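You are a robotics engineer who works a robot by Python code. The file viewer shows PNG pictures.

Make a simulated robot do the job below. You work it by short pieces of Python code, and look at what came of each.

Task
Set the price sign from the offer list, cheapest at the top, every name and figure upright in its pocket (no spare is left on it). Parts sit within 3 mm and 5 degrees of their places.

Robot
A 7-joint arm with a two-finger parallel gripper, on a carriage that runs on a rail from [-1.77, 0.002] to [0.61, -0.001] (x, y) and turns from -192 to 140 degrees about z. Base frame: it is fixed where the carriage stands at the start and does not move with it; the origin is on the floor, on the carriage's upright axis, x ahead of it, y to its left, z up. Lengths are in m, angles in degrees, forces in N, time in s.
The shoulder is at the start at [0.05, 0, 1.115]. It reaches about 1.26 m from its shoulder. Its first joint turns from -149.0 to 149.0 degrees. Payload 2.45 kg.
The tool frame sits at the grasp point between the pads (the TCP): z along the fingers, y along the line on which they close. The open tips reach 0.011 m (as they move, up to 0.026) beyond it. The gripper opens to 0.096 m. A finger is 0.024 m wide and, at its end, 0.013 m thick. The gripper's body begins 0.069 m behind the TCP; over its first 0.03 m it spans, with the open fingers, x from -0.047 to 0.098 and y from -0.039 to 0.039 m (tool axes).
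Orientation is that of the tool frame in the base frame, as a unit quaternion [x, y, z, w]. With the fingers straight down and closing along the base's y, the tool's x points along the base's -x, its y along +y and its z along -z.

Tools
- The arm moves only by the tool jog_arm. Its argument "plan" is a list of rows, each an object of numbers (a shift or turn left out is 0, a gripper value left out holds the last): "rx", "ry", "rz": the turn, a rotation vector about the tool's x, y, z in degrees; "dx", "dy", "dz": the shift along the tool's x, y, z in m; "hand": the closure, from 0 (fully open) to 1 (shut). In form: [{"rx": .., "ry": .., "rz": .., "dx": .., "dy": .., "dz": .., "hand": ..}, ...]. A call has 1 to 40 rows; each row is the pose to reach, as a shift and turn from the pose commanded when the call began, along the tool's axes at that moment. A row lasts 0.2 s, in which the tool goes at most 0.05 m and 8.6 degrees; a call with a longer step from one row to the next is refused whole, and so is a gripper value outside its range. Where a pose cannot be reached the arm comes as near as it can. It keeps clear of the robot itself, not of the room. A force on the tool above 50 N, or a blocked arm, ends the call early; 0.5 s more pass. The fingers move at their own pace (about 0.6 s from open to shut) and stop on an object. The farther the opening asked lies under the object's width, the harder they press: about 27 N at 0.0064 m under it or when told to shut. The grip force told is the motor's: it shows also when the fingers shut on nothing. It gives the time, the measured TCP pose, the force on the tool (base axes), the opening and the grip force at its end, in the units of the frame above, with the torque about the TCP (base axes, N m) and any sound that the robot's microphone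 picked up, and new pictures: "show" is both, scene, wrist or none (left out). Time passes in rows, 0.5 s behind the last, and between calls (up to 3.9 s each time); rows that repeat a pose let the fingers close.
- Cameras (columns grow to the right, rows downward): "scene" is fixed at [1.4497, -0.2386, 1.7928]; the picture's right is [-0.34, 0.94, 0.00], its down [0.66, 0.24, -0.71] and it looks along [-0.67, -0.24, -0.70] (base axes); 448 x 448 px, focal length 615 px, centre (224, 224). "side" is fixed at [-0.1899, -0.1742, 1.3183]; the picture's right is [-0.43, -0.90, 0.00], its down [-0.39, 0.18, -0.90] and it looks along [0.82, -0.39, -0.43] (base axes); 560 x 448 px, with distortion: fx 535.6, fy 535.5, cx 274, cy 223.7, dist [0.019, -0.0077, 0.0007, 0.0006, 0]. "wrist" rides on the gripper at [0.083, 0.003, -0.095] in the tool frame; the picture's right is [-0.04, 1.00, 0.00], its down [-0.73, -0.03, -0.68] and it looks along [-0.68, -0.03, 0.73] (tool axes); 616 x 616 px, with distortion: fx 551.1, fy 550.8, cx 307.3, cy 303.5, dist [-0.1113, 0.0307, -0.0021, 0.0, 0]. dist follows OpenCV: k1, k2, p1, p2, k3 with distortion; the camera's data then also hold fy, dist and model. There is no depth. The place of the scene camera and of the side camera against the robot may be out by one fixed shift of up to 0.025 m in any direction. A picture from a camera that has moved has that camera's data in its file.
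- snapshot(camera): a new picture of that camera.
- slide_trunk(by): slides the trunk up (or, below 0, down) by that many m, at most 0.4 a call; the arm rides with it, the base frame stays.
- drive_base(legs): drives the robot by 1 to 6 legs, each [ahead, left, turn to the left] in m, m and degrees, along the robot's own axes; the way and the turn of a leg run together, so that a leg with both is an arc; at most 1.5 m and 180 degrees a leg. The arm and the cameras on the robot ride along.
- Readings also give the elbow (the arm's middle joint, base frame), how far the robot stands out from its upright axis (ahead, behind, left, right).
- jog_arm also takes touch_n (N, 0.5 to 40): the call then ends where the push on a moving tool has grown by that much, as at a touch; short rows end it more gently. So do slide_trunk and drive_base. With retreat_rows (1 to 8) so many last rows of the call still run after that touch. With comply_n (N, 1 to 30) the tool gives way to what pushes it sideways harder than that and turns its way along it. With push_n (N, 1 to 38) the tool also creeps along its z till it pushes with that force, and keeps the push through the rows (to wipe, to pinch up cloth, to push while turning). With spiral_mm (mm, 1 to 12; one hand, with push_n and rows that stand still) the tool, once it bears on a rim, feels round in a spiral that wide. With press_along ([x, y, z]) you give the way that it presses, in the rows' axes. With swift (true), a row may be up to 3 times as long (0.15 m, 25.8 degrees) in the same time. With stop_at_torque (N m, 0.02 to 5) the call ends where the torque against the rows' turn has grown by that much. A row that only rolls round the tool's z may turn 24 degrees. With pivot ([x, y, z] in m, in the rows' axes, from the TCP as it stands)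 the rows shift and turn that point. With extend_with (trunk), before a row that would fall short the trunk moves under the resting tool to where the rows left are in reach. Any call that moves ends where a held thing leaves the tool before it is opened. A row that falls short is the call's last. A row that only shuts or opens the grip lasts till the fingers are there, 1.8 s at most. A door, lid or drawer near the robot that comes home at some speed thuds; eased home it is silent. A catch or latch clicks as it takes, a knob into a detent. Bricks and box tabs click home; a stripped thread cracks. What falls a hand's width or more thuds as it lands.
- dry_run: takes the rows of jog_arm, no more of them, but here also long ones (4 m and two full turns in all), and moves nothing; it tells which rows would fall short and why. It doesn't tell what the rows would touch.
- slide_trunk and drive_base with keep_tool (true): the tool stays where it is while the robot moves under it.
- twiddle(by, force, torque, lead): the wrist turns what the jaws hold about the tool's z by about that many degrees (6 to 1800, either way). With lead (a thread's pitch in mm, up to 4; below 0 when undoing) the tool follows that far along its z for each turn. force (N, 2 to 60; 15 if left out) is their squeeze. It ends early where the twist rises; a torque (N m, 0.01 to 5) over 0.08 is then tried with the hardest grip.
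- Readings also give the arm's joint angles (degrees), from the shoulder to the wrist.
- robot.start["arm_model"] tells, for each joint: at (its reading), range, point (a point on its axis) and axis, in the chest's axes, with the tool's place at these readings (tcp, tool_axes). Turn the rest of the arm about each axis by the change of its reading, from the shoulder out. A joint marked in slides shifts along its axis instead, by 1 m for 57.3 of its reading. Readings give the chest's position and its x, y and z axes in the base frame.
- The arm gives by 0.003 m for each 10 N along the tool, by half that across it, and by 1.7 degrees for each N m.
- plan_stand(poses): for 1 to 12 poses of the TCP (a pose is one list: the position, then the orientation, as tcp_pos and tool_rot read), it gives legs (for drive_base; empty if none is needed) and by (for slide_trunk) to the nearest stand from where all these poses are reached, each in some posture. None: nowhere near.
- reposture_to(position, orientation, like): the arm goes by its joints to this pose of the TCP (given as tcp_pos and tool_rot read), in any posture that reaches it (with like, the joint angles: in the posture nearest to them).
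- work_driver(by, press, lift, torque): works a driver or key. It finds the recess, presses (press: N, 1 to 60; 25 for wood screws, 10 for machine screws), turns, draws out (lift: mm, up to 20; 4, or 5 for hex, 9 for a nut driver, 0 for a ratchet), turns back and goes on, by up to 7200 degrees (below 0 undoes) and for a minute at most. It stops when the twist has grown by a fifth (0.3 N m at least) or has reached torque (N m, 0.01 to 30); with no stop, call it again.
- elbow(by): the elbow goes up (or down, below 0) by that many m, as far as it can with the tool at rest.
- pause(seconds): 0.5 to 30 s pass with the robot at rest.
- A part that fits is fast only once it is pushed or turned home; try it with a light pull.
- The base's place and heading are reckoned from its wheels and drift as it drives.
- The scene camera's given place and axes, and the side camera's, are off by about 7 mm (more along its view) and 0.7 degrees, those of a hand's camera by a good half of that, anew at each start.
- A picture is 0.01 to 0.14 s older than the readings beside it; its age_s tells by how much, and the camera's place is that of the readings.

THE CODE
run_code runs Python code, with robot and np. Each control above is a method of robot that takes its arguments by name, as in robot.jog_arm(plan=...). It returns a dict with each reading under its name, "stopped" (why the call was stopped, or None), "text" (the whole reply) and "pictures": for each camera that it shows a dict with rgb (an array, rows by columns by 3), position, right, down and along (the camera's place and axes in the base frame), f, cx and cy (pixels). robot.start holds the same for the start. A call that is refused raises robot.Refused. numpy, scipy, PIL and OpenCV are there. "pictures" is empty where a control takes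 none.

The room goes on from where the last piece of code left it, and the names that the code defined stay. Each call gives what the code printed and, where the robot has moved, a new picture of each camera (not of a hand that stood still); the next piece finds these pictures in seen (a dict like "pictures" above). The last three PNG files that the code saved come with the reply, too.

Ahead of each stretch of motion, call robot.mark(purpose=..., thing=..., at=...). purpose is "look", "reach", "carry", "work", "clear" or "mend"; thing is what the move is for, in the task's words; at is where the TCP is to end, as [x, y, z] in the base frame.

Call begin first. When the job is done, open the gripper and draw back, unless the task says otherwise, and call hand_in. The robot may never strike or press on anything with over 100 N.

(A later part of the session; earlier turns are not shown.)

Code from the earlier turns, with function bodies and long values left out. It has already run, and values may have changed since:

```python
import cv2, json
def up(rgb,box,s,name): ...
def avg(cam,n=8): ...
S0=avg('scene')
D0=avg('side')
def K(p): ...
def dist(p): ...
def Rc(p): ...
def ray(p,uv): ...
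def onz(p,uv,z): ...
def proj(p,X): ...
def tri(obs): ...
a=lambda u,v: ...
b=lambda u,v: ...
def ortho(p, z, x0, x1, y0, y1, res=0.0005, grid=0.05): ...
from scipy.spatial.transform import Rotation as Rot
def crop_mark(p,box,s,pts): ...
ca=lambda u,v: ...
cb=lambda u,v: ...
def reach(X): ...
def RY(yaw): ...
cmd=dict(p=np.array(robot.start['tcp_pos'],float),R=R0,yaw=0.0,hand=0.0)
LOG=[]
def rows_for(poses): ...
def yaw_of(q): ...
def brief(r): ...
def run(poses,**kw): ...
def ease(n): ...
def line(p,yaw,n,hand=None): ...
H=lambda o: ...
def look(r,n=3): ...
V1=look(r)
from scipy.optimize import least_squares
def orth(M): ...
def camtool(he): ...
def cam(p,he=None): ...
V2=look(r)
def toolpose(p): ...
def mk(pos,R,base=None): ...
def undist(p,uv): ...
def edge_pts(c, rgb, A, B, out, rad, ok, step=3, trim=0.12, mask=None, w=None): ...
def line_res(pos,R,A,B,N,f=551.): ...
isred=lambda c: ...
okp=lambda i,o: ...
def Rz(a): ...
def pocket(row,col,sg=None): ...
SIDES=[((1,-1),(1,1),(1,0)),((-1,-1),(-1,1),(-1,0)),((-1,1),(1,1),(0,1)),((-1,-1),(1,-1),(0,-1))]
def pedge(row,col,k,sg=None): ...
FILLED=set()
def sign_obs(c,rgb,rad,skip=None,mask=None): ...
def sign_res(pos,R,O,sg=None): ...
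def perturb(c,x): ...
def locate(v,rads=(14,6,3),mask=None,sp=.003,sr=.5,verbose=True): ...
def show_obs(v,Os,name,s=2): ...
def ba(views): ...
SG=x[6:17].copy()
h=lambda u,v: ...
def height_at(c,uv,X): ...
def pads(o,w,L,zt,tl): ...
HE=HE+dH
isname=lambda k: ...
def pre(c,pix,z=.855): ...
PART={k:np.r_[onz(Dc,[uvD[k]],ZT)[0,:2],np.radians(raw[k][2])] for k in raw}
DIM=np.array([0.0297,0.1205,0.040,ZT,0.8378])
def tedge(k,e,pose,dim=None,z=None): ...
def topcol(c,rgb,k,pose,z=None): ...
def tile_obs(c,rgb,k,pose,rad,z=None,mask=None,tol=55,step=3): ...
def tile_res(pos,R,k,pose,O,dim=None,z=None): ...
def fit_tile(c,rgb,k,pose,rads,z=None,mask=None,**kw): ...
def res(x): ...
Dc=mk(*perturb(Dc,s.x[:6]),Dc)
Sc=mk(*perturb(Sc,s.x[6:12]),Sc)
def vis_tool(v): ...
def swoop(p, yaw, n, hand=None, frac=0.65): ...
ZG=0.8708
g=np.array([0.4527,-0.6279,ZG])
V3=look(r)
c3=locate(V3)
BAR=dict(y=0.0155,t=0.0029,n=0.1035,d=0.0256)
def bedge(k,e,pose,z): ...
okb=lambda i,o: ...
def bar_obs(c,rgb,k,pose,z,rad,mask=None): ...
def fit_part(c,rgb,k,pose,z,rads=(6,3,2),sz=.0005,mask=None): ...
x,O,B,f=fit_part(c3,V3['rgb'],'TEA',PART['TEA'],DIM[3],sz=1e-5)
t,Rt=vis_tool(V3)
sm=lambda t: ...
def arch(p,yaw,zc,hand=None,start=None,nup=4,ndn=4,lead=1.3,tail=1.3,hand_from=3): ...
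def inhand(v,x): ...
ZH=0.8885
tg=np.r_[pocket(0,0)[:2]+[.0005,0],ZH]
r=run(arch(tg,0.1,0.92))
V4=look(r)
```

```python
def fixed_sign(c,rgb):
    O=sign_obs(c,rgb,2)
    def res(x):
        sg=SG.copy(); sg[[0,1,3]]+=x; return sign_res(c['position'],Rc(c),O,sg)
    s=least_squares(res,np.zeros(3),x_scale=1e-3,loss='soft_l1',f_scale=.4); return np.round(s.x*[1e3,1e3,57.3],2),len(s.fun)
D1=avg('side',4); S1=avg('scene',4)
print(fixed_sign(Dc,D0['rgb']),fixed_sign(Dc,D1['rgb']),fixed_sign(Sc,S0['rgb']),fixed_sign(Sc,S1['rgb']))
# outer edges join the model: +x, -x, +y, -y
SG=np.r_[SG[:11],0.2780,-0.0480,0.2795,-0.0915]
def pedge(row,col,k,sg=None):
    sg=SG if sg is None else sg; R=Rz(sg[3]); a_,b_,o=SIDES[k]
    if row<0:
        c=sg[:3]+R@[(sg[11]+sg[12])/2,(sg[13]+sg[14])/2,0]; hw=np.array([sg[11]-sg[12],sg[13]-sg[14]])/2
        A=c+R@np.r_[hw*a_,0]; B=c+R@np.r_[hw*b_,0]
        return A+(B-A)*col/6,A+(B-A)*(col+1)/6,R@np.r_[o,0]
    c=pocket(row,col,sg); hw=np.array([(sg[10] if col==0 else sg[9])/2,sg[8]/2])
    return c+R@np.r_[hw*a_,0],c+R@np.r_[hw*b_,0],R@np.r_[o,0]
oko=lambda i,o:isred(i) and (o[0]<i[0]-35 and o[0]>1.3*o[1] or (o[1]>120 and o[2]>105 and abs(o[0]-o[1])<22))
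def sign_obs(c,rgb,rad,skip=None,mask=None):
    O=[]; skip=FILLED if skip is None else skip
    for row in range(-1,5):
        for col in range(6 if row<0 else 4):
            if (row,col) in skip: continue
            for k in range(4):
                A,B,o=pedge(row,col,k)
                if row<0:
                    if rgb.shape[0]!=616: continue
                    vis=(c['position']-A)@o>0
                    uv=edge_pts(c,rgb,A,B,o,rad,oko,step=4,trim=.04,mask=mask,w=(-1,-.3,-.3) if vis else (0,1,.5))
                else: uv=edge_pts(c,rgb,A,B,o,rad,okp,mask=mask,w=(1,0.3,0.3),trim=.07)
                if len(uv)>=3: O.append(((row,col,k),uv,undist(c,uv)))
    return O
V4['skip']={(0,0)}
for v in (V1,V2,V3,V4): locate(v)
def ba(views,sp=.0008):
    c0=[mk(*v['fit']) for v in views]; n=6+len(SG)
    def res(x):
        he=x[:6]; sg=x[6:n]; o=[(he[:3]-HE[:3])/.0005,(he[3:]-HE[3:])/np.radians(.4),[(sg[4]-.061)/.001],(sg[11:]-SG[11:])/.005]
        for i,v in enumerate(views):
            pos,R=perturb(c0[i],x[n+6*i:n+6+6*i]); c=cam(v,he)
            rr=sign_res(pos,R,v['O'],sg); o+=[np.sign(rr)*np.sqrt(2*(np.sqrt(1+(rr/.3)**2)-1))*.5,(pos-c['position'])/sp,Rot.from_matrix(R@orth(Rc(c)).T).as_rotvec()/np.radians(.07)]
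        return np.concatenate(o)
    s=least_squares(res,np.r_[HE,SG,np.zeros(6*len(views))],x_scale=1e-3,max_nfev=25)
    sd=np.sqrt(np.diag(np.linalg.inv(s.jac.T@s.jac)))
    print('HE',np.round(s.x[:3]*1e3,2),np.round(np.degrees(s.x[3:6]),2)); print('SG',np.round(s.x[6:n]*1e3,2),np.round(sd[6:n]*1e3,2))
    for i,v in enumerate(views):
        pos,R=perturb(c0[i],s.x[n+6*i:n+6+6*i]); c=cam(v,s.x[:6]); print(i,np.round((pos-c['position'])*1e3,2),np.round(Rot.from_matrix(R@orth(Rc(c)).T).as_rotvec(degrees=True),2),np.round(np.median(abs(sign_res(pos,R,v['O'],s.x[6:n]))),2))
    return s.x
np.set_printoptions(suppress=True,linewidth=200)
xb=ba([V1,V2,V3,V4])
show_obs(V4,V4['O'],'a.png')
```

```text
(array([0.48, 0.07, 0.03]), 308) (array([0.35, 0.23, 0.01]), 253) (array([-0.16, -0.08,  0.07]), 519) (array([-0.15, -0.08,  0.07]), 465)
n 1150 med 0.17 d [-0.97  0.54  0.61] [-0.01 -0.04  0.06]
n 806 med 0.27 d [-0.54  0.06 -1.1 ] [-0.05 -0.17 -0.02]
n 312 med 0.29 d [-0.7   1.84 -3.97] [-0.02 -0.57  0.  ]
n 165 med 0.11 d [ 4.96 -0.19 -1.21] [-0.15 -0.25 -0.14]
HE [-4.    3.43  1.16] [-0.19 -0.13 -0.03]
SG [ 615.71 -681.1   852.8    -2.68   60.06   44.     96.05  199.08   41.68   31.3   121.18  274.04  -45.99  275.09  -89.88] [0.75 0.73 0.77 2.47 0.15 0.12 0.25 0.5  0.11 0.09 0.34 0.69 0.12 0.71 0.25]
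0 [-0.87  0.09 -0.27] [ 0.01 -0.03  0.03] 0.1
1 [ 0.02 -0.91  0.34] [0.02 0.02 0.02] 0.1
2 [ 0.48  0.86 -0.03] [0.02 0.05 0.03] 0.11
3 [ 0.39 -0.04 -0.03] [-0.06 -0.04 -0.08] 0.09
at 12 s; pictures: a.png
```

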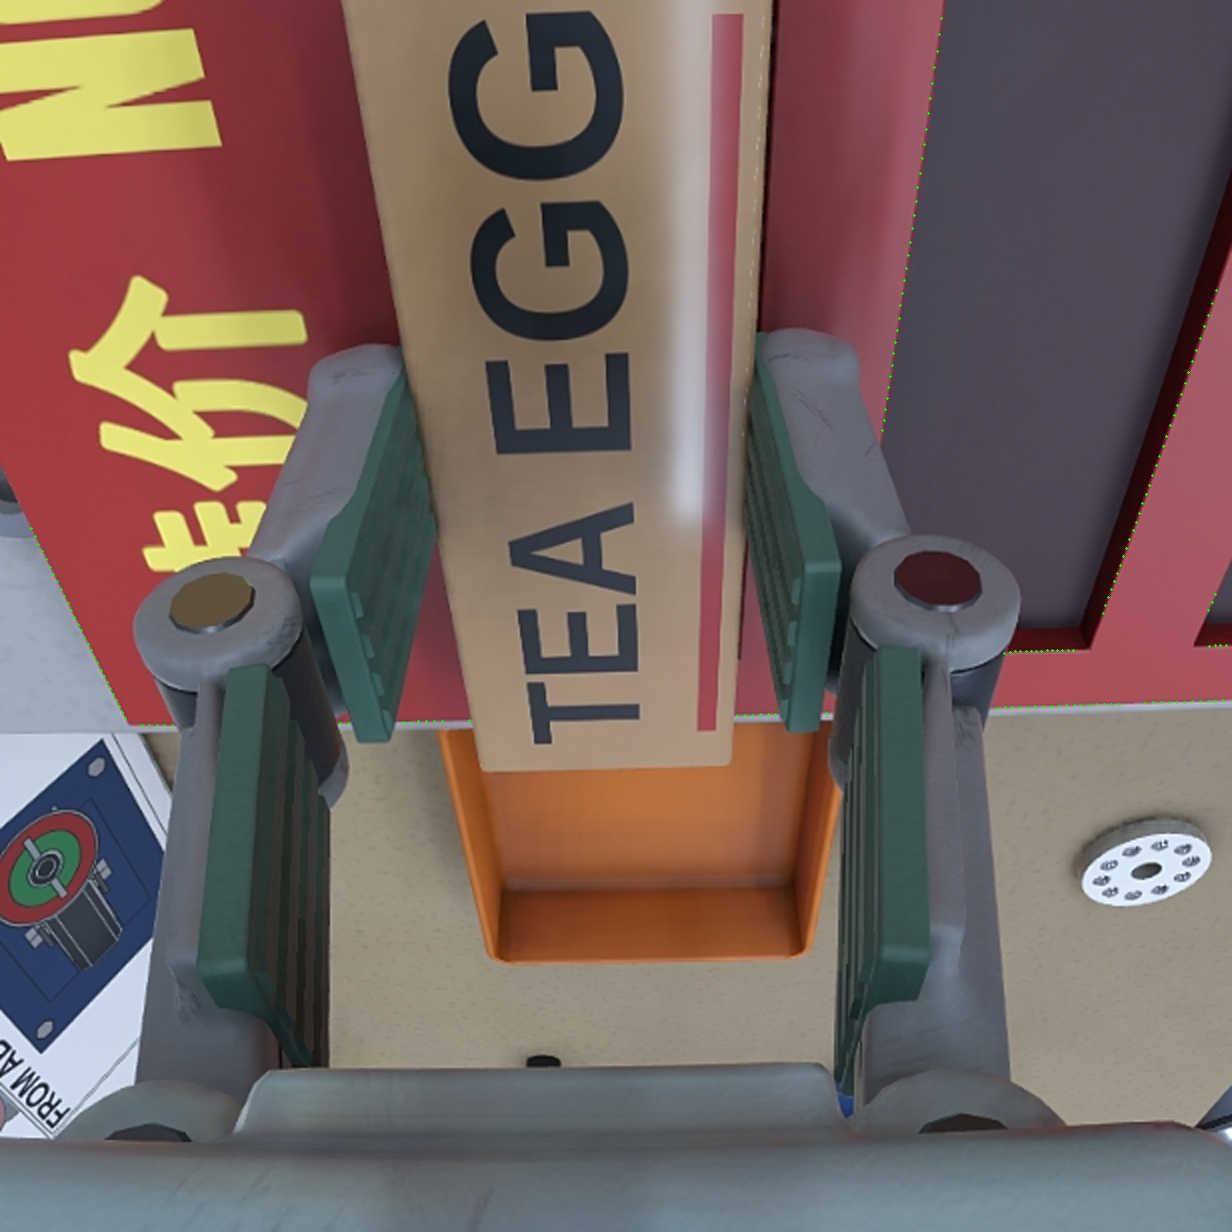

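```python
SGo=SG.copy(); HE=xb[:6].copy(); SG=xb[6:21].copy(); sc=SG[4]/SGo[4]; dR=Rz(SG[3]-SGo[3])
sim=lambda X:SG[:3]+sc*dR@(np.array(X)-SGo[:3])
for k in PART: PART[k]=np.r_[sim(np.r_[PART[k][:2],DIM[3]])[:2],PART[k][2]+SG[3]-SGo[3]]
Dc=mk(sim(Dc['position']),dR@Rc(Dc),Dc); Sc=mk(sim(Sc['position']),dR@Rc(Sc),Sc)
DIM=np.r_[DIM[:3]*sc,sim([0,0,DIM[3]])[2],sim([0,0,DIM[4]])[2]]
for k in BAR: BAR[k]*=sc
c1,c2,c3,c4=[locate(v,(8,3,2),sp=.001,sr=.08) for v in (V1,V2,V3,V4)]
# height of the tops from FISH BALLS' and a 0's bars in three views
obs=[]
for k,vs in (('FISH',((c1,V1),(c2,V2),(c3,V3))),('0a',((c1,V1),(c2,V2),(c3,V3))),('TEA',((c3,V3),))):
    for c,v in vs:
        x,O,B,f=fit_part(c,v['rgb'],k,PART[k],DIM[3],sz=1e-5); obs.append((k,c,O,B)); print(k,np.round(x*[1e3,1e3,57.3,1e3],2),[e for e,_,_ in B])
def res(x):
    BAR.update(y=x[1],t=x[2],n=x[3],d=x[4]); dim=np.r_[x[5:8],x[0],DIM[4]]; ps={'FISH':x[8:11],'0a':x[11:14],'TEA':x[14:17]}; o=[]
    for k,c,O,B in obs:
        o+=[tile_res(c['position'],Rc(c),k,ps[k],O,dim)*.3]+[line_res(c['position'],Rc(c),*bedge(k,e,ps[k],x[0])[:2],N)*(2 if e<2 else 1) for e,uv,N in B]
    return np.concatenate(o)
s=least_squares(res,np.r_[DIM[3],BAR['y'],BAR['t'],BAR['n'],BAR['d'],DIM[:3],PART['FISH'],PART['0a'],PART['TEA']],x_scale='jac',loss='soft_l1',f_scale=.3); res(s.x)
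print(np.round(s.x*1e3,2),np.median(abs(s.fun)),DIM)
print((onz(c3,[h(728,14.5),h(706,731)],s.x[0])-np.r_[s.x[14:16],0])@Rz(s.x[16]))
```

```text
n 1154 med 0.1 d [-0.87  0.1  -0.24] [ 0.01 -0.02  0.03]
n 800 med 0.1 d [ 0.02 -0.88  0.32] [0.02 0.02 0.02]
n 319 med 0.11 d [ 0.48  0.91 -0.05] [0.02 0.04 0.03]
n 165 med 0.1 d [ 0.4  -0.04 -0.01] [-0.06 -0.03 -0.08]
FISH [ 454.29 -696.2    -3.14  854.96] [0, 2, 3]
FISH [ 454.36 -696.14   -3.25  854.96] [2, 3]
FISH [ 454.34 -696.09   -3.15  854.96] [2, 3]
0a [ 458.82 -558.    178.64  854.96] [1, 2, 3]
0a [ 458.81 -558.06  178.72  854.96] [0, 1, 2, 3]
0a [ 458.73 -557.89  178.95  854.96] [0, 2, 3]
TEA [ 451.02 -628.39    3.4   854.96] [0, 2, 3]
[ 854.94   15.55    2.88  105.09   25.28   29.38  122.67   39.44  452.66 -696.29  -55.71  458.89 -557.73 3115.71  449.48 -628.74   59.69] 0.09988166720233271 [0.0295605  0.11922736 0.039414   0.85495627 0.84076723]
[[-0.04863155  0.01555266  0.85493717]
 [ 0.05252425  0.01547378  0.85493717]]
at 12 s; pictures: none, as the robot has not moved
```

```python
BAR.update(n=0.1015); DIM[:3]=[0.0294,0.1191,0.03944]
x,O,B,f=fit_part(c3,V3['rgb'],'TEA',PART['TEA'],DIM[3],sz=1e-5); IH=inhand(V3,x); print(IH)
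def held(v,c,k,IH,sz=.0003):
    t,Rt=vis_tool(v); P_=t+Rt@IH[0]; yw=np.radians(yaw_of(Rot.from_matrix(Rt).as_quat())[2]+IH[1])
    x,O,B,f=fit_part(c,v['rgb'],k,np.r_[P_[:2],yw],P_[2],sz=sz); v['TO']=O+B
    print('held: change in hand',np.round((x-np.r_[P_[:2],yw,P_[2]])*[1e3,1e3,57.3,1e3],2),'edges',[e for e,_,_ in O],[e for e,_,_ in B],'med',np.round(np.median(abs(f)),2))
    return x
x=held(V4,c4,'TEA',IH)
pk=pocket(0,0); print('pocket',pk,'off',(x[:2]-pk[:2])*1e3,np.degrees(x[2]-SG[3]),'top above sign',(x[3]-SG[2])*1e3)
t,Rt=vis_tool(V4); print(t-cmd['p'],yaw_of(Rot.from_matrix(Rt).as_quat()))
X=onz(c4,[h(1088,650)],SG[2])[0]; print('floor',SG[2]-height_at(c4,h(1082,627),X))
X=onz(c3,[h(1017,417)],DIM[3])[0]; print('thick',DIM[3]-height_at(c3,h(990,353),X))
X=onz(c3,[h(600,944)],SG[2])[0]; print('sign thick',SG[2]-height_at(c3,h(600,897),X))
```

```text
(array([0.00097984, 0.00035525, 0.01628067]), np.float64(-0.18345137194286965))
held: change in hand [-1.34 -0.07 -0.02  0.97] edges [0, 2, 3] [0, 2, 3] med 0.14
pocket [ 0.81479456 -0.68162832  0.85279781] off [ 4.02157904 -1.65064568] 0.07670264899287592 top above sign 20.689346663153696
[-0.00073129 -0.00120856  0.00030021] [-0.21153738 -0.06879611  0.1255024 ]
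floor 0.005328940664751203
thick 0.01448134244124133
sign thick 0.010828165977758486
at 12 s; pictures: none, as the robot has not moved
```

```python
x=held(V4,c4,'TEA',IH,sz=1e-5); off=x[:2]-pk[:2]; print(off)
g=np.r_[cmd['p'][:2]-off,0.8780]
robot.mark(purpose='carry',thing='TEA EGG name',at=g.tolist())
r=run(swoop(g,cmd['yaw']-np.degrees(x[2]-SG[3]),6,frac=.35),touch_n=4)
V5=look(r); V5['skip']={(0,0)}; c5=locate(V5,sp=.001,sr=.08); x=held(V5,c5,'TEA',IH,sz=1e-5)
print('off',(x[:2]-pk[:2])*1e3,np.degrees(x[2]-SG[3]),'top above sign',(x[3]-SG[2])*1e3, vis_tool(V5)[0]-cmd['p'])
```

```text
held: change in hand [-0.19 -0.   -0.03  0.  ] edges [0, 2, 3] [0, 2, 3] med 0.17
[ 0.00517122 -0.00158077]
t 13.2 stop None | tcp [0.8153, -0.6814, 0.8795] err mm [-1.4 -0.7  1.5] rpy [-0.   -0.11  0.34] F [0.5, 0.5, 1.5] M [0.04, 0.01, 0.01] open 0.04 grip 26.8 j [41.7, 88.9, 16.2, 16.2, -0.1, -88.8, -42.0] chest z 1.1153 []
n 152 med 0.12 d [ 1.    0.45 -0.86] [ 0.01 -0.02 -0.08]
held: change in hand [-0.24 -0.   -0.03  0.  ] edges [0, 2, 3] [0, 2, 3] med 0.19
off [ 0.29269121 -0.00198799] 0.08273306188206324 top above sign 10.478078348238773 [-0.00036761 -0.00121902  0.00155664]
at 13 s; pictures: scene, wrist, side
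```

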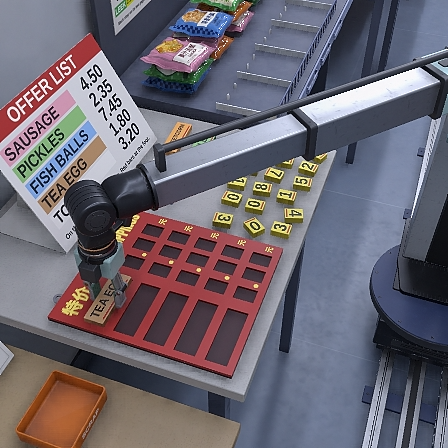

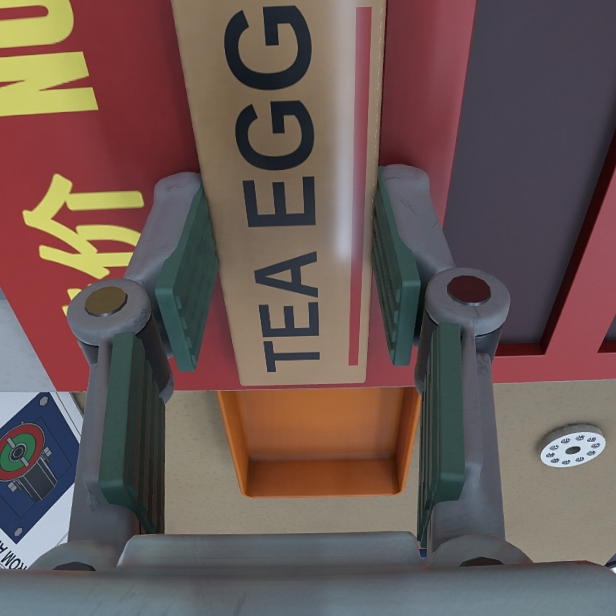

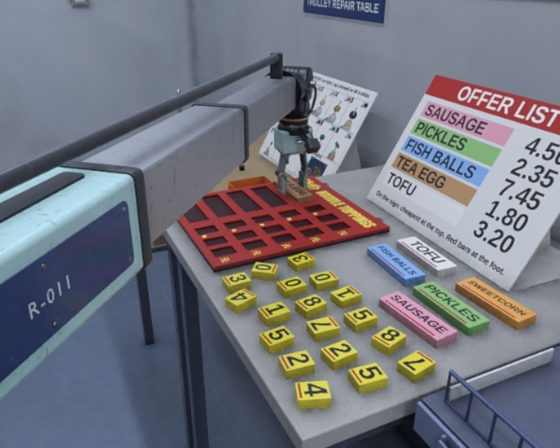

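```python
def rect(c,yaw,hx,hy): return np.array([c[:2]+Rz(yaw)[:2,:2]@[sx*hx,sy*hy] for sx,sy in((1,1),(-1,1),(-1,-1),(1,-1))])
def pdist(A,B):
    f=lambda P_,Q:min(-cv2.pointPolygonTest((Q*1e3).astype(np.float32),tuple(map(float,p*1e3)),True) for p in P_); return min(f(A,B),f(B,A))
def room(k,left,o=0.047):
    p=PART[k]; out=[]
    for sy in(-1,1):
        F=rect(p[:2]+Rz(p[2])[:2,:2]@[0,sy*(o/2+.0065)],p[2],.012,.0065)
        out.append(min((round(pdist(F,rect(PART[j],PART[j][2],.06 if isname(j) else .015,.02)),1),j) for j in left if j!=k))
    return out
PLAN=[('PICK',1,0),('TOFU',2,0),('SAUS',3,0),('FISH',4,0),('1b',0,1),('8b',0,2),('0c',0,3),('2a',1,1),('3b',1,2),('5a',1,3),('3a',2,1),('2b',2,2),('0a',2,3),('4a',3,1),('5c',3,2),('0b',3,3),('7b',4,1),('4b',4,2),('5b',4,3)]
LEFT=set(PART)-{'TEA'}; l=set(LEFT)
for k,_,_ in PLAN: print(k,np.round(PART[k]*[1,1,57.3],3),room(k,l)); l.discard(k)
FILLED.add((0,0)); PLACED={'TEA':(0,0)}
OPEN=H(0.047); ZG=0.872; ZP=0.894; ZC=0.915; YO=0.2
NAME={'TEA':'TEA EGG name','PICK':'PICKLES name','TOFU':'TOFU name','SAUS':'SAUSAGE name','FISH':'FISH BALLS name'}
nm=lambda k:NAME.get(k,'figure '+k[0])
def let_go(k):
    robot.mark(purpose='clear',thing=nm(k),at=cmd['p'].tolist())
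    return run([(cmd['p'].copy(),cmd['yaw'],OPEN)])
def near(yaw): return yaw+180*round((cmd['yaw']-yaw)/180)
def table_cam(v):
    # camera over the loose parts: height from the commanded pose, which repeats better than the readings
    c=cam(v); t,Rt=toolpose(v); d=cmd['p']+[-.0004,-.0005,.0005]-t
    d[2]=.75*d[2]+.125*(v['tcp'][2]-t[2])
    v['fit']=(c['position']+d,orth(Rc(c))); return mk(*v['fit'],v)
def to_part(k):
    p=PART[k]; yaw=near(np.degrees(p[2])+YO)
    robot.mark(purpose='reach',thing=nm(k),at=[p[0],p[1],ZG])
    r=run(arch([p[0]+.0004,p[1]+.0003,ZP],yaw,ZC)); return see_part(k,r)
def see_part(k,r):
    global v
    v=look(r); c=table_cam(v); p=PART[k]
    x,O,B,f=fit_part(c,v['rgb'],k,p,DIM[3],rads=(9,4,2),sz=1e-5)
    print('seen',k,'vs map',np.round((x[:3]-p)*[1e3,1e3,57.3],2),'edges',[e for e,_,_ in O],[e for e,_,_ in B],'n',len(f),'med',np.round(np.median(abs(f)),2))
    v['TO']=O+B; v['good']=len(O)>=3 and len(B)>=3 and np.median(abs(f))<.4
    return x[:3]
let_go('TEA'); xp=to_part('PICK'); show_obs(v,v['TO'],'a.png')
```

```text
PICK [ 0.311 -0.691  1.306] [(13.6, 'CORN'), (6.3, 'SAUS')]
TOFU [ 0.454 -0.763 -1.731] [(69.4, 'FISH'), (9.4, 'FISH')]
SAUS [ 0.309 -0.628  5.376] [(71.6, 'FISH'), (15.0, '8a')]
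FISH [ 0.454 -0.697 -3.074] [(89.2, 'CORN'), (81.5, '1a')]
1b [ 0.408 -0.443  3.563] [(1.2, '8b'), (25.2, '4a')]
8b [ 0.402 -0.502  7.983] [(4.3, '1a'), (23.9, '7b')]
0c [ 0.463 -0.501  2.639] [(-0.5, '0a'), (29.7, '4a')]
2a [ 0.286 -0.481  4.283] [(18.4, '8a'), (2.5, '2b')]
3b [ 0.514 -0.425  1.156] [(-0.8, '0b'), (26.4, '4a')]
5a [ 0.34  -0.551  2.489] [(27.2, '8a'), (4.1, '7b')]
3a [  0.53   -0.553 186.477] [(9.4, '0b'), (48.0, '0a')]
2b [ 0.293 -0.421 -5.859] [(32.0, '7b'), (26.8, '4b')]
0a [  0.459  -0.558 178.223] [(34.8, '1a'), (28.6, '1a')]
4a [  0.461  -0.412 197.522] [(77.9, '5c'), (44.2, '0b')]
5c [ 0.35  -0.42   5.373] [(11.6, '7b'), (70.8, '7b')]
0b [  0.528  -0.483 141.531] [(147.0, '1a'), (90.8, '1a')]
7b [  0.345  -0.49  176.145] [(82.2, '1a'), (34.7, '1a')]
4b [  0.236  -0.414 -19.94 ] [(18.1, '5b'), (76.2, '5b')]
5b [ 0.232 -0.49  -5.183] [(8.9, '7a'), (68.9, '7a')]
t 13.9 stop None | tcp [0.8146, -0.6817, 0.8787] err mm [-2.1 -1.   0.7] rpy [ 0.   -0.11 -0.11] F [-0.4, 0.3, 1.4] M [0.03, 0.01, 0.0] open 0.0468 grip 0.1 j [41.7, 88.9, 16.2, 16.2, 0.0, -88.8, -41.5] chest z 1.1153 []
t 17.7 stop None | tcp [0.3103, -0.6913, 0.8943] err mm [-0.8 -0.3  0.3] rpy [-0.34  0.    1.6 ] F [0.4, -0.6, -0.1] M [-0.02, 0.0, 0.01] open 0.0468 grip 0.1 j [69.4, 89.7, 8.0, 8.0, 0.0, -89.4, -70.9] chest z 1.1153 []
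seen PICK vs map [ 2.49  0.38 -0.06] edges [0, 2, 3] [0, 2, 3] n 248 med 0.19
at 18 s; pictures: scene, wrist, side, a.png
```

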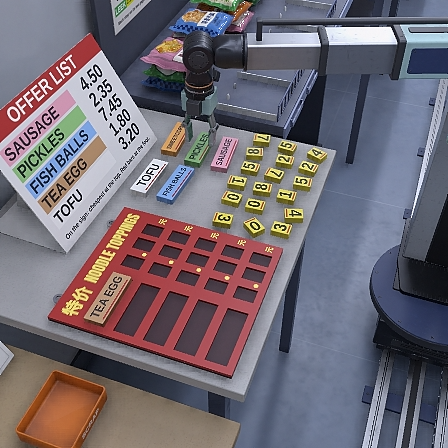

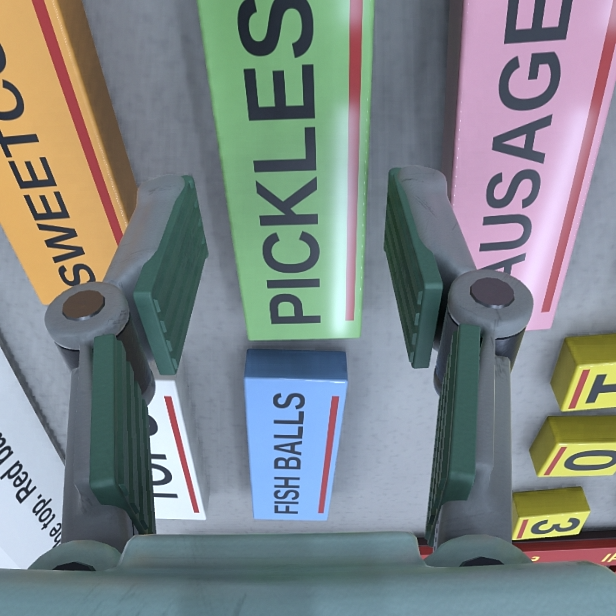

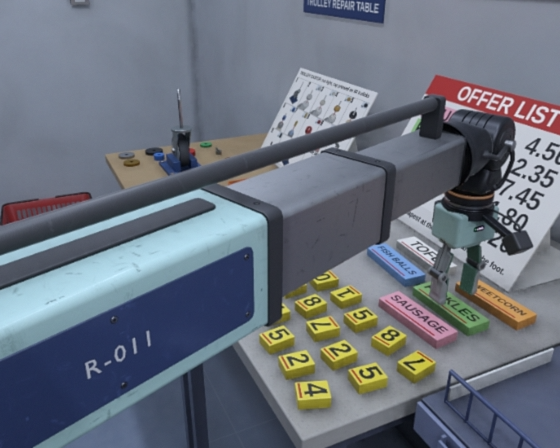

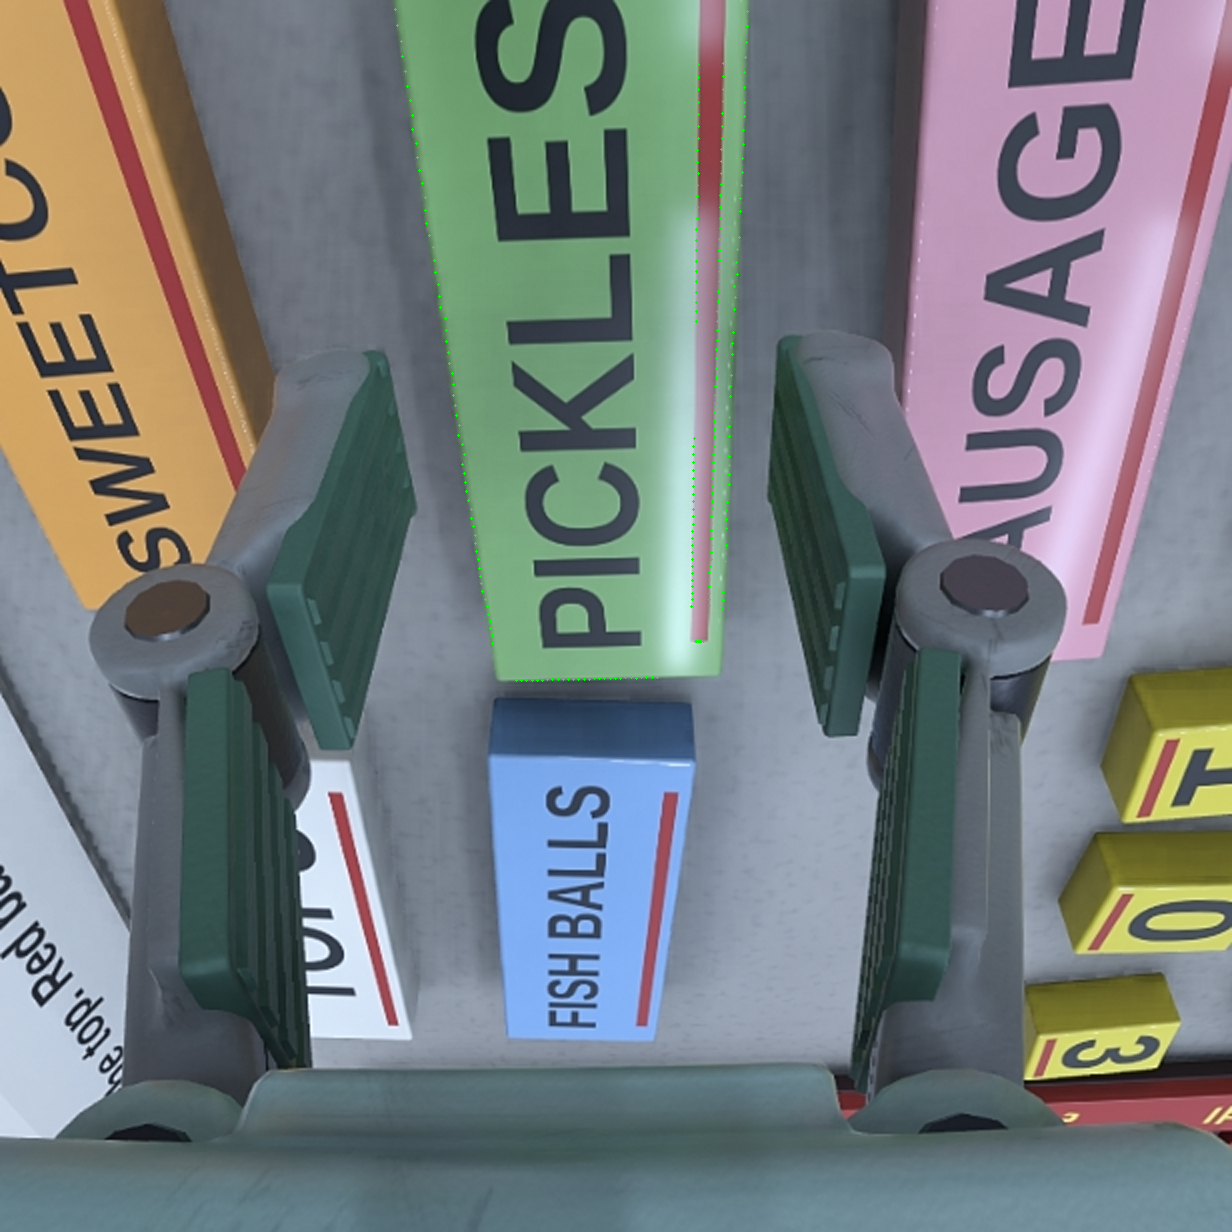

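```python
REF={}
for k,(c,vv) in dict(FISH=(c2,V2),TOFU=(c1,V1),**{'3a':(c1,V1),'0a':(c2,V2),'0b':(c1,V1),'0c':(c1,V1),'1a':(c3,V3)}).items():
    x,O,B,f=fit_part(c,vv['rgb'],k,PART[k],DIM[3],sz=1e-5); print(k,np.round((x[:3]-PART[k])*[1e3,1e3,57.3],2),len(f)); PART[k]=x[:3]; REF[k]=x
c=mk(*v['fit'],v)
for k in ('FISH','TOFU','3a','0a','1a'):
    x,O,B,f=fit_part(c,v['rgb'],k,PART[k],DIM[3],sz=1e-5); print('now',k,np.round((x[:3]-PART[k])*[1e3,1e3,57.3],2),len(f))
    if k=='FISH':
        for n_,OO in (('outline',O),('bar',B)):
            print(n_,[(e,np.round(np.median(((onz(c,uv,x[3])-np.r_[x[:2],0])@Rz(x[2]))[:,e//2])*1e3,2)) for e,uv,N in OO])
def grip(k,xp):
    global v,IH
    t,Rt=vis_tool(v); yt=yaw_of(Rot.from_matrix(Rt).as_quat())[2]
    g=np.r_[cmd['p'][:2]+(xp[:2]-(t+Rt@[0,.0003,0])[:2]),ZG]; yaw=near(np.degrees(xp[2])+YO)
    robot.mark(purpose='reach',thing=nm(k),at=g.tolist())
    r=run(swoop(g,yaw,4,frac=.5)+[(g,yaw,H(0.033))])
    v=look(r); c=table_cam(v)
    x,O,B,f=fit_part(c,v['rgb'],k,xp,DIM[3],sz=1e-5); v['TO']=O+B; IH=inhand(v,x)
    x2=fit_part(c,v['rgb'],k,x[:3],DIM[3],rads=(2,),sz=.003)[0]
    print('in hand',np.round(IH[0]*1e3,2),np.round(IH[1],2),'edges',[e for e,_,_ in O],[e for e,_,_ in B],'med',np.round(np.median(abs(f)),2),'free z',np.round((x2[3]-DIM[3])*1e3,2))
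    return r['stopped'] is None and 0.037<r['opening']<0.0415
print(grip('PICK',xp))
```

```text
FISH [ 0.61  0.13 -0.1 ] 133
TOFU [ 0.63  0.31 -0.76] 114
3a [-0.15 -0.02  0.78] 80
0a [ 0.3  -0.11  0.48] 139
0b [ 0.23 -0.22  0.01] 74
0c [ 1.   -0.02  0.25] 39
1a [ 0.1  -1.15  0.05] 84
now FISH [ 0.05 -0.04  0.09] 220
outline [(0, np.float64(59.44)), (1, np.float64(-60.0)), (2, np.float64(19.54)), (3, np.float64(-19.92))]
bar [(0, np.float64(50.67)), (1, np.float64(-50.0)), (2, np.float64(17.04)), (3, np.float64(14.2))]
now TOFU [0.7  0.   0.04] 69
now 3a [-0.31 -0.2  -0.08] 73
now 0a [-0.06 -0.02  0.17] 80
now 1a [2.14 0.03 0.43] 75
t 19.4 stop None | tcp [0.314, -0.6924, 0.8723] err mm [ 0.4 -1.7  0.3] rpy [-0.34  0.    1.38] F [0.3, -0.4, 0.1] M [0.0, 0.0, -0.04] open 0.0398 grip 16.9 j [69.2, 88.0, 8.0, 8.0, -0.1, -87.7, -70.6] chest z 1.1153 []
in hand [-0.18  0.31 17.53] -0.16 edges [0, 2, 3] [0, 1, 2, 3] med 0.28 free z -0.33
True
at 19 s; pictures: scene, wrist, side
```

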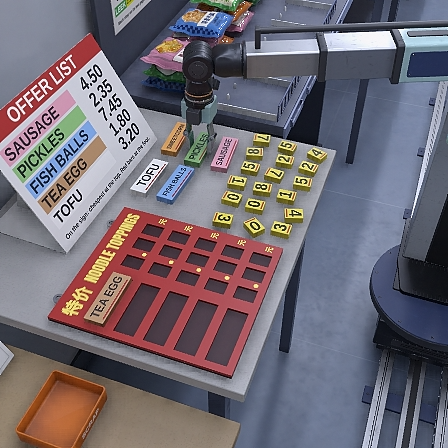

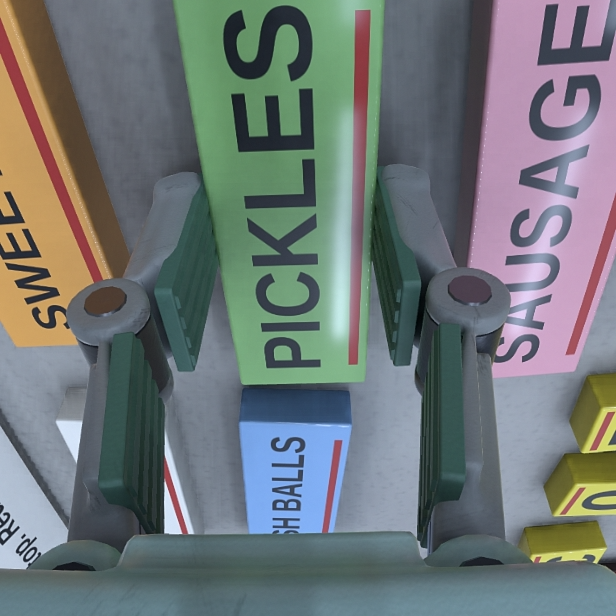

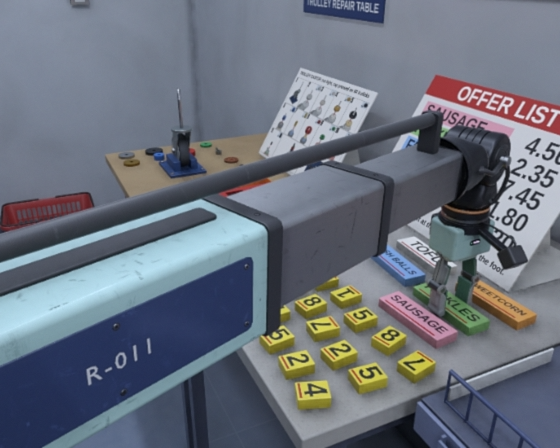

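```python
OFF={0:np.array([-.0005,-.0012]),1:np.array([-.0005,-.0012])}; YOFF={0:0.,1:0.}
ZH=0.890; ZS=0.8795
state=lambda yaw:int(abs(yaw)>90)
def wrap(a): return (a+180)%360-180
def measure(k,row,col,r):
    global v
    v=look(r); v['skip']=FILLED|{(row,col)}; c=locate(v,rads=(9,4,2.5),sp=.001,sr=.08); x=held(v,c,k,IH,sz=1e-5)
    off=x[:2]-pocket(row,col)[:2]; dy=wrap(np.degrees(x[2]-SG[3]))
    print('>> off mm',np.round(off*1e3,2),'deg',np.round(dy,2),'top above sign',np.round((x[3]-SG[2])*1e3,1),'vis-cmd',np.round((vis_tool(v)[0]-cmd['p'])*1e3,2))
    v['x']=x; return off,dy
def carry(k,row,col):
    yaw=wrap(np.degrees(SG[3])-IH[1]); yaw=yaw-360 if yaw>90 else yaw; st=state(yaw)
    tg=np.r_[pocket(row,col)[:2]-RY(yaw).apply(IH[0])[:2]-OFF[st],ZH]
    robot.mark(purpose='carry',thing=nm(k),at=[tg[0],tg[1],ZS])
    r=run(arch(tg,yaw-YOFF[st],ZC))
    assert r['stopped'] is None and r['opening']>0.037
    off,dy=measure(k,row,col,r)
    return off,dy
def seat(k,row,col,off,dy,learn=.6):
    st=state(cmd['yaw']); OFF[st]=OFF[st]+learn*off; YOFF[st]+=learn*dy
    g=np.r_[cmd['p'][:2]-off,ZS]
    robot.mark(purpose='carry',thing=nm(k),at=g.tolist())
    r=run(swoop(g,cmd['yaw']-dy,5,frac=.35),touch_n=4)
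    off,dy=measure(k,row,col,r)
    ok=v['x'][3]-SG[2]<0.012 and np.abs(off).max()<.0013
    if ok: FILLED.add((row,col)); PLACED[k]=(row,col); LEFT.discard(k); REF[k]=v['x']
    print('seated',ok); return ok
off,dy=carry('PICK',1,0); show_obs(v,v['O']+v['TO'],'a.png')
```

```text
t 23.3 stop None | tcp [0.8149, -0.6212, 0.8893] err mm [-0.4 -0.5 -0.7] rpy [-0.23 -0.   -0.11] F [0.1, 0.0, -0.3] M [0.03, 0.03, 0.0] open 0.0398 grip 26.5 j [39.0, 89.5, 15.0, 15.0, -0.2, -89.5, -39.0] chest z 1.1153 []
n 165 med 0.09 d [ 0.33 -0.11 -1.04] [ 0.08 -0.08  0.  ]
held: change in hand [ 0.02  0.01 -0.01 -0.  ] edges [0, 2, 3] [0, 1, 2, 3] med 0.25
>> off mm [1.49 0.38] deg -0.19 top above sign 18.9 vis-cmd [ 1.   -0.79 -0.77]
at 23 s; pictures: scene, wrist, side, a.png
```

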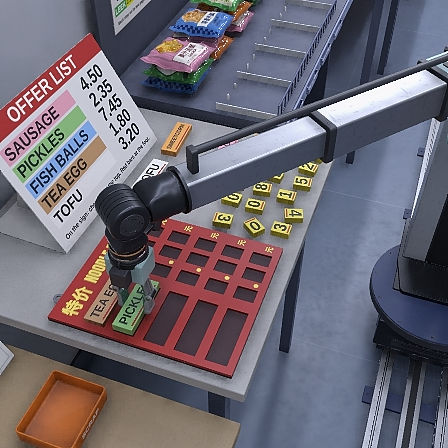

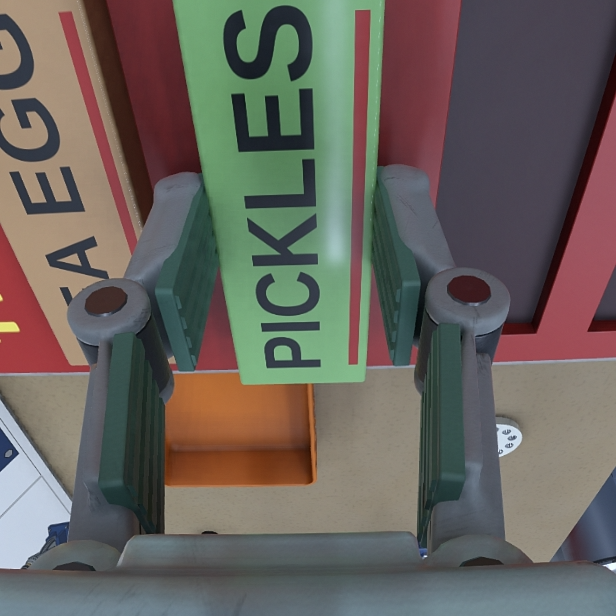

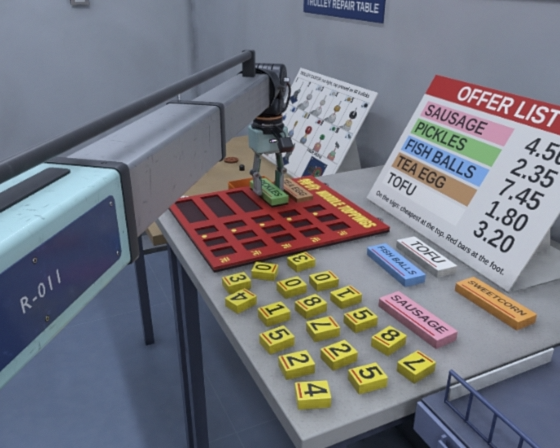

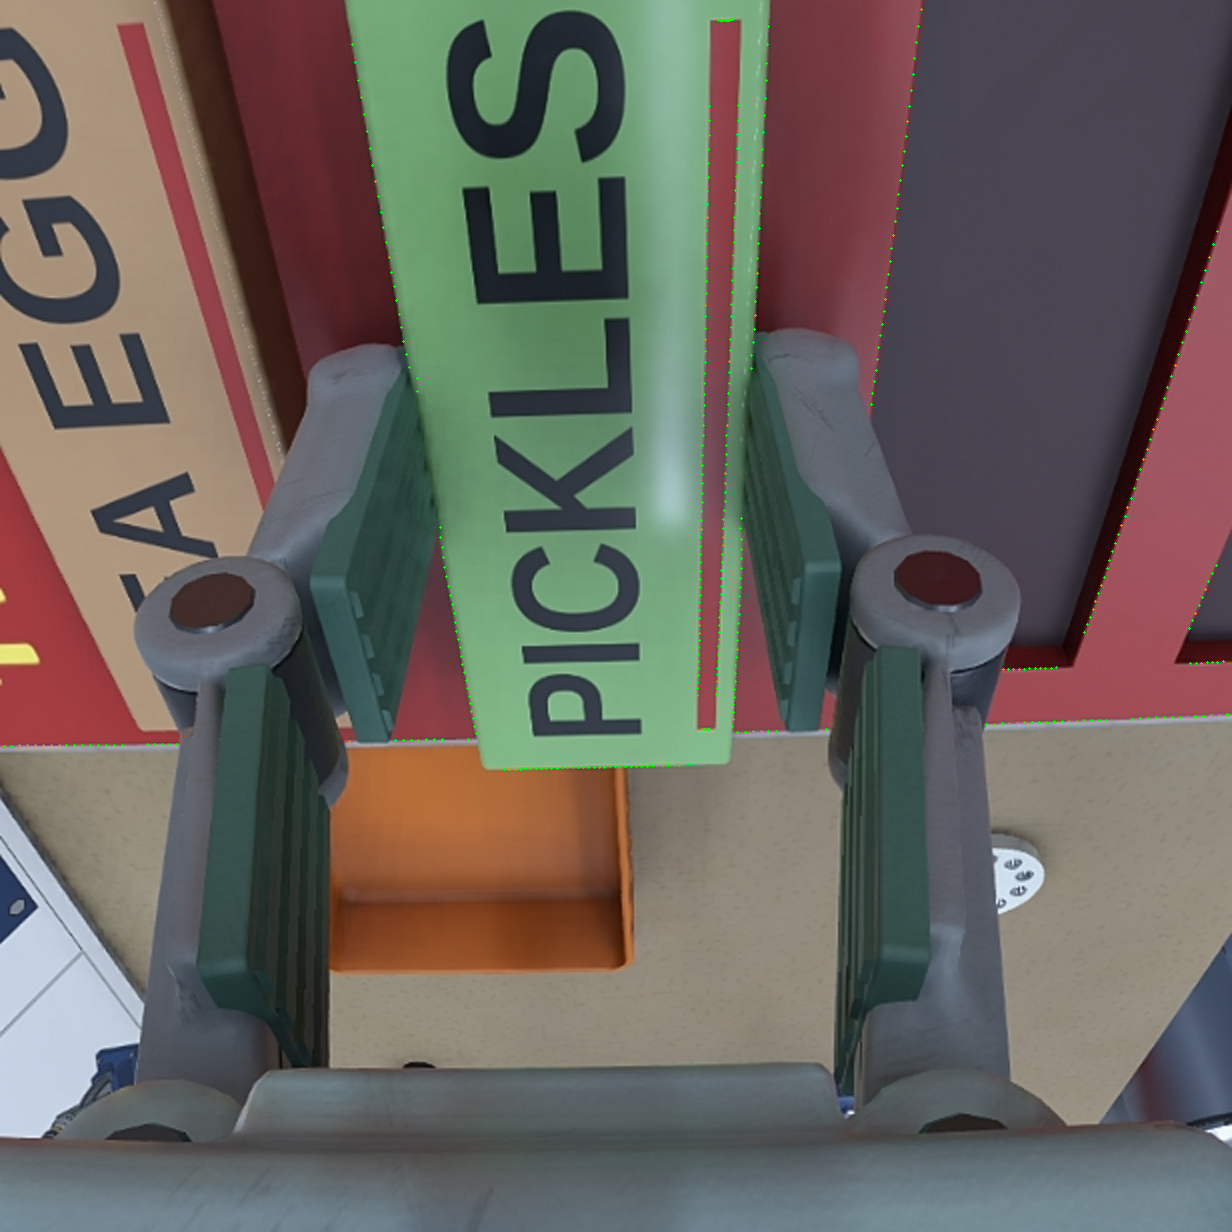

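```python
c=mk(*v['fit'],v)
for sz in (1e-5,.003):
    x,O,B,f=fit_part(c,v['rgb'],'TEA',np.r_[pocket(0,0)[:2],SG[3]],SG[2]+.0095,sz=sz)
    print((x[:2]-pocket(0,0)[:2])*1e3,np.degrees(x[2]-SG[3]),(x[3]-SG[2])*1e3,[e for e,_,_ in O],[e for e,_,_ in B],np.median(abs(f)))
for key,uv,N in v['O']: print(key,len(uv),np.round(np.median(line_res(*v['fit'],*pedge(*key)[:2],N)),2))
x=v['x']
print([(e,np.round(np.median(((onz(c,uv,x[3])-np.r_[x[:2],0])@Rz(x[2]))[:,e//2])*1e3,2)) for e,uv,N in v['TO']])
SV=[V1,V2,V3,V4,V5,v]
xb=ba(SV)
```

```text
[ 0.96231563 -0.1138878 ] 0.010734761730944283 9.499900016494589 [0, 2, 3] [1, 2, 3] 0.09134206216086005
[ 0.98996015 -0.17469467] 0.0003580274584152543 9.367882466103762 [0, 2, 3] [1, 2, 3] 0.11418890312389351
(-1, 0, 0) 16 0.05
(-1, 1, 0) 13 -0.03
(-1, 2, 0) 7 0.02
(-1, 3, 0) 18 -0.09
(-1, 4, 0) 13 -0.09
(2, 0, 0) 11 0.05
(2, 0, 2) 41 -0.13
(2, 0, 3) 30 0.08
(3, 0, 0) 7 0.05
(3, 0, 3) 9 0.58
[(0, np.float64(58.98)), (2, np.float64(19.61)), (3, np.float64(-20.01)), (0, np.float64(50.35)), (1, np.float64(-50.73)), (2, np.float64(17.02)), (3, np.float64(14.13))]
HE [-4.01  3.44  1.15] [-0.21 -0.16 -0.02]
SG [ 615.36 -681.05  853.43   -2.81   59.95   43.94   95.91  198.83   41.65   31.26  121.07  273.66  -45.92  274.62  -89.68] [0.64 0.61 0.68 1.83 0.12 0.09 0.19 0.37 0.09 0.07 0.28 0.52 0.1  0.55 0.2 ]
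0 [-0.89  0.09 -0.14] [-0.01 -0.01  0.03] 0.1
1 [ 0.06 -0.93  0.64] [-0.01  0.03  0.03] 0.11
2 [0.58 0.8  0.29] [-0.    0.06  0.05] 0.11
3 [-0.1  -0.1   0.33] [-0.06 -0.02 -0.06] 0.09
4 [ 0.47  0.39 -0.5 ] [ 0.01 -0.02 -0.06] 0.1
5 [-0.12 -0.26 -0.6 ] [ 0.07 -0.04  0.02] 0.08
at 23 s; pictures: none, as the robot has not moved
```

```python
def adopt(xb):
    global HE,SG,Dc,Sc
    SGo=SG.copy(); HE=xb[:6].copy(); SG=xb[6:21].copy(); sc=SG[4]/SGo[4]; dR=Rz(SG[3]-SGo[3])
    sim=lambda X:SG[:3]+sc*dR@(np.array(X)-SGo[:3])
    for k in PART: PART[k]=np.r_[sim(np.r_[PART[k][:2],DIM[3]])[:2],PART[k][2]+SG[3]-SGo[3]]
    Dc=mk(sim(Dc['position']),dR@Rc(Dc),Dc); Sc=mk(sim(Sc['position']),dR@Rc(Sc),Sc)
    DIM[:]=np.r_[DIM[:3]*sc,sim([0,0,DIM[3]])[2],sim([0,0,DIM[4]])[2]]
    for k in BAR: BAR[k]*=sc
    return sc
BAR['n']=0.10112; DIM[1]=0.1185
sc=adopt(xb); cp=camtool(HE)['position']; IH=(cp+(IH[0]-cp)*sc+[0.0002,0,0],IH[1])
for vv in (V2,V3): locate(vv,(4,2.5),sp=.001,sr=.08); print(np.round((vis_tool(vv)[0]-vv['cmd'][0])*1e3,2))
print(DIM,IH)
off,dy=measure('PICK',1,0,LOG[-1])
if np.abs(off).max()<.002: ok=seat('PICK',1,0,off,dy); SV.append(v)
```

```text
n 800 med 0.11 d [ 0.06 -0.93  0.63] [-0.01  0.03  0.03]
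[-0.98 -0.58  1.04]
n 318 med 0.11 d [0.59 0.84 0.28] [-0.    0.06  0.04]
[-0.4  -1.14  0.75]
[0.02934776 0.11828944 0.03936992 0.85558483 0.84142101] (array([0.00015823, 0.00032533, 0.01732948]), np.float64(-0.16131141490506362))
n 166 med 0.08 d [-0.11 -0.27 -0.56] [ 0.07 -0.03  0.02]
held: change in hand [ 0.12  0.05 -0.02  0.  ] edges [0, 2, 3] [0, 1, 2, 3] med 0.17
>> off mm [1.32 0.35] deg -0.17 top above sign 18.9 vis-cmd [ 0.49 -0.95 -0.36]
t 24.6 stop None | tcp [0.8136, -0.6219, 0.8808] err mm [-0.3 -0.9  1.3] rpy [-0.11 -0.11  0.  ] F [2.4, 1.1, 0.8] M [0.04, -0.03, 0.04] open 0.0398 grip 26.7 j [39.1, 89.0, 15.0, 15.0, -0.1, -88.9, -39.2] chest z 1.1153 []
n 153 med 0.08 d [-1.17  0.01 -0.13] [-0.01 -0.01  0.01]
held: change in hand [ 0.12  0.05 -0.01  0.  ] edges [0, 2, 3] [0, 1, 2, 3] med 0.14
>> off mm [-0.08 -0.18] deg -0.04 top above sign 9.6 vis-cmd [ 0.39 -1.15  0.9 ]
seated True
at 25 s; pictures: scene, wrist, side
```

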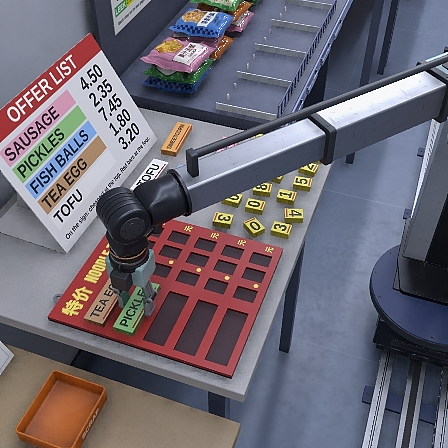

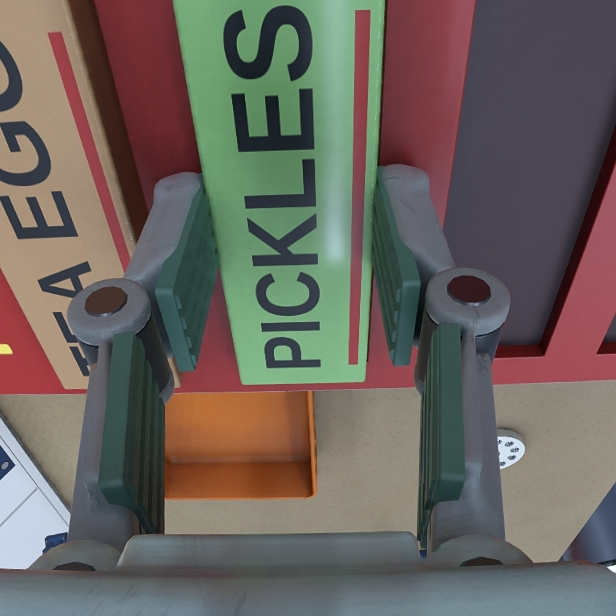

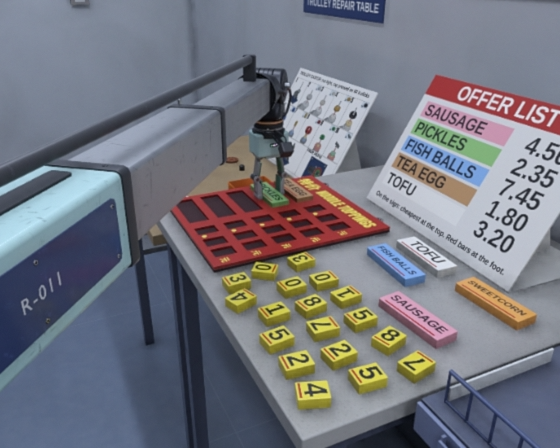

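```python
def table_cam(v):
    c=cam(v); t,Rt=toolpose(v); d=cmd['p']+[-.0005,-.0008,.0009]-t
    d[2]=.75*d[2]+.125*(v['tcp'][2]-t[2])
    v['fit']=(c['position']+d,orth(Rc(c))); return mk(*v['fit'],v)
def fetch(prev,k):
    global xp
    let_go(prev); xp=to_part(k)
    if v['good'] and np.linalg.norm(xp[:2]-PART[k][:2])<.004 and abs(xp[2]-PART[k][2])<.06 and LOG[-1]['stopped'] is None: return grip(k,xp)
    show_obs(v,v['TO'],'a.png'); return False
print(fetch('PICK','TOFU'))
```

```text
t 25.4 stop None | tcp [0.812, -0.6209, 0.8784] err mm [-1.9  0.1 -1.1] rpy [-0.23 -0.11  0.  ] F [0.0, -0.4, -0.1] M [0.0, -0.02, 0.04] open 0.0468 grip 0.1 j [39.2, 88.9, 15.0, 15.0, -0.1, -88.7, -39.2] chest z 1.1153 []
t 28.9 stop None | tcp [0.4527, -0.7645, 0.8942] err mm [-2.  -2.5  0.2] rpy [ 0.12 -0.11 -2.06] F [-0.6, -0.2, -0.9] M [0.01, 0.0, 0.01] open 0.0468 grip 0.1 j [62.1, 89.8, 11.5, 11.5, 0.1, -89.8, -60.0] chest z 1.1153 []
seen TOFU vs map [-0.4  -0.07 -0.05] edges [0, 2, 3] [0, 2, 3] n 277 med 0.21
t 31.3 stop None | tcp [0.4544, -0.7623, 0.8708] err mm [ 0.1 -0.5 -1.2] rpy [ 0.12 -0.11 -2.06] F [0.6, -0.2, -0.3] M [0.0, 0.03, -0.01] open 0.0402 grip 26.7 j [62.1, 88.2, 11.6, 11.6, 0.1, -88.3, -60.0] chest z 1.1153 []
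in hand [-0.42  0.4  16.95] -0.26 edges [0, 2, 3] [0, 1, 2, 3] med 0.22 free z 0.21
True
at 31 s; pictures: scene, wrist, side
```

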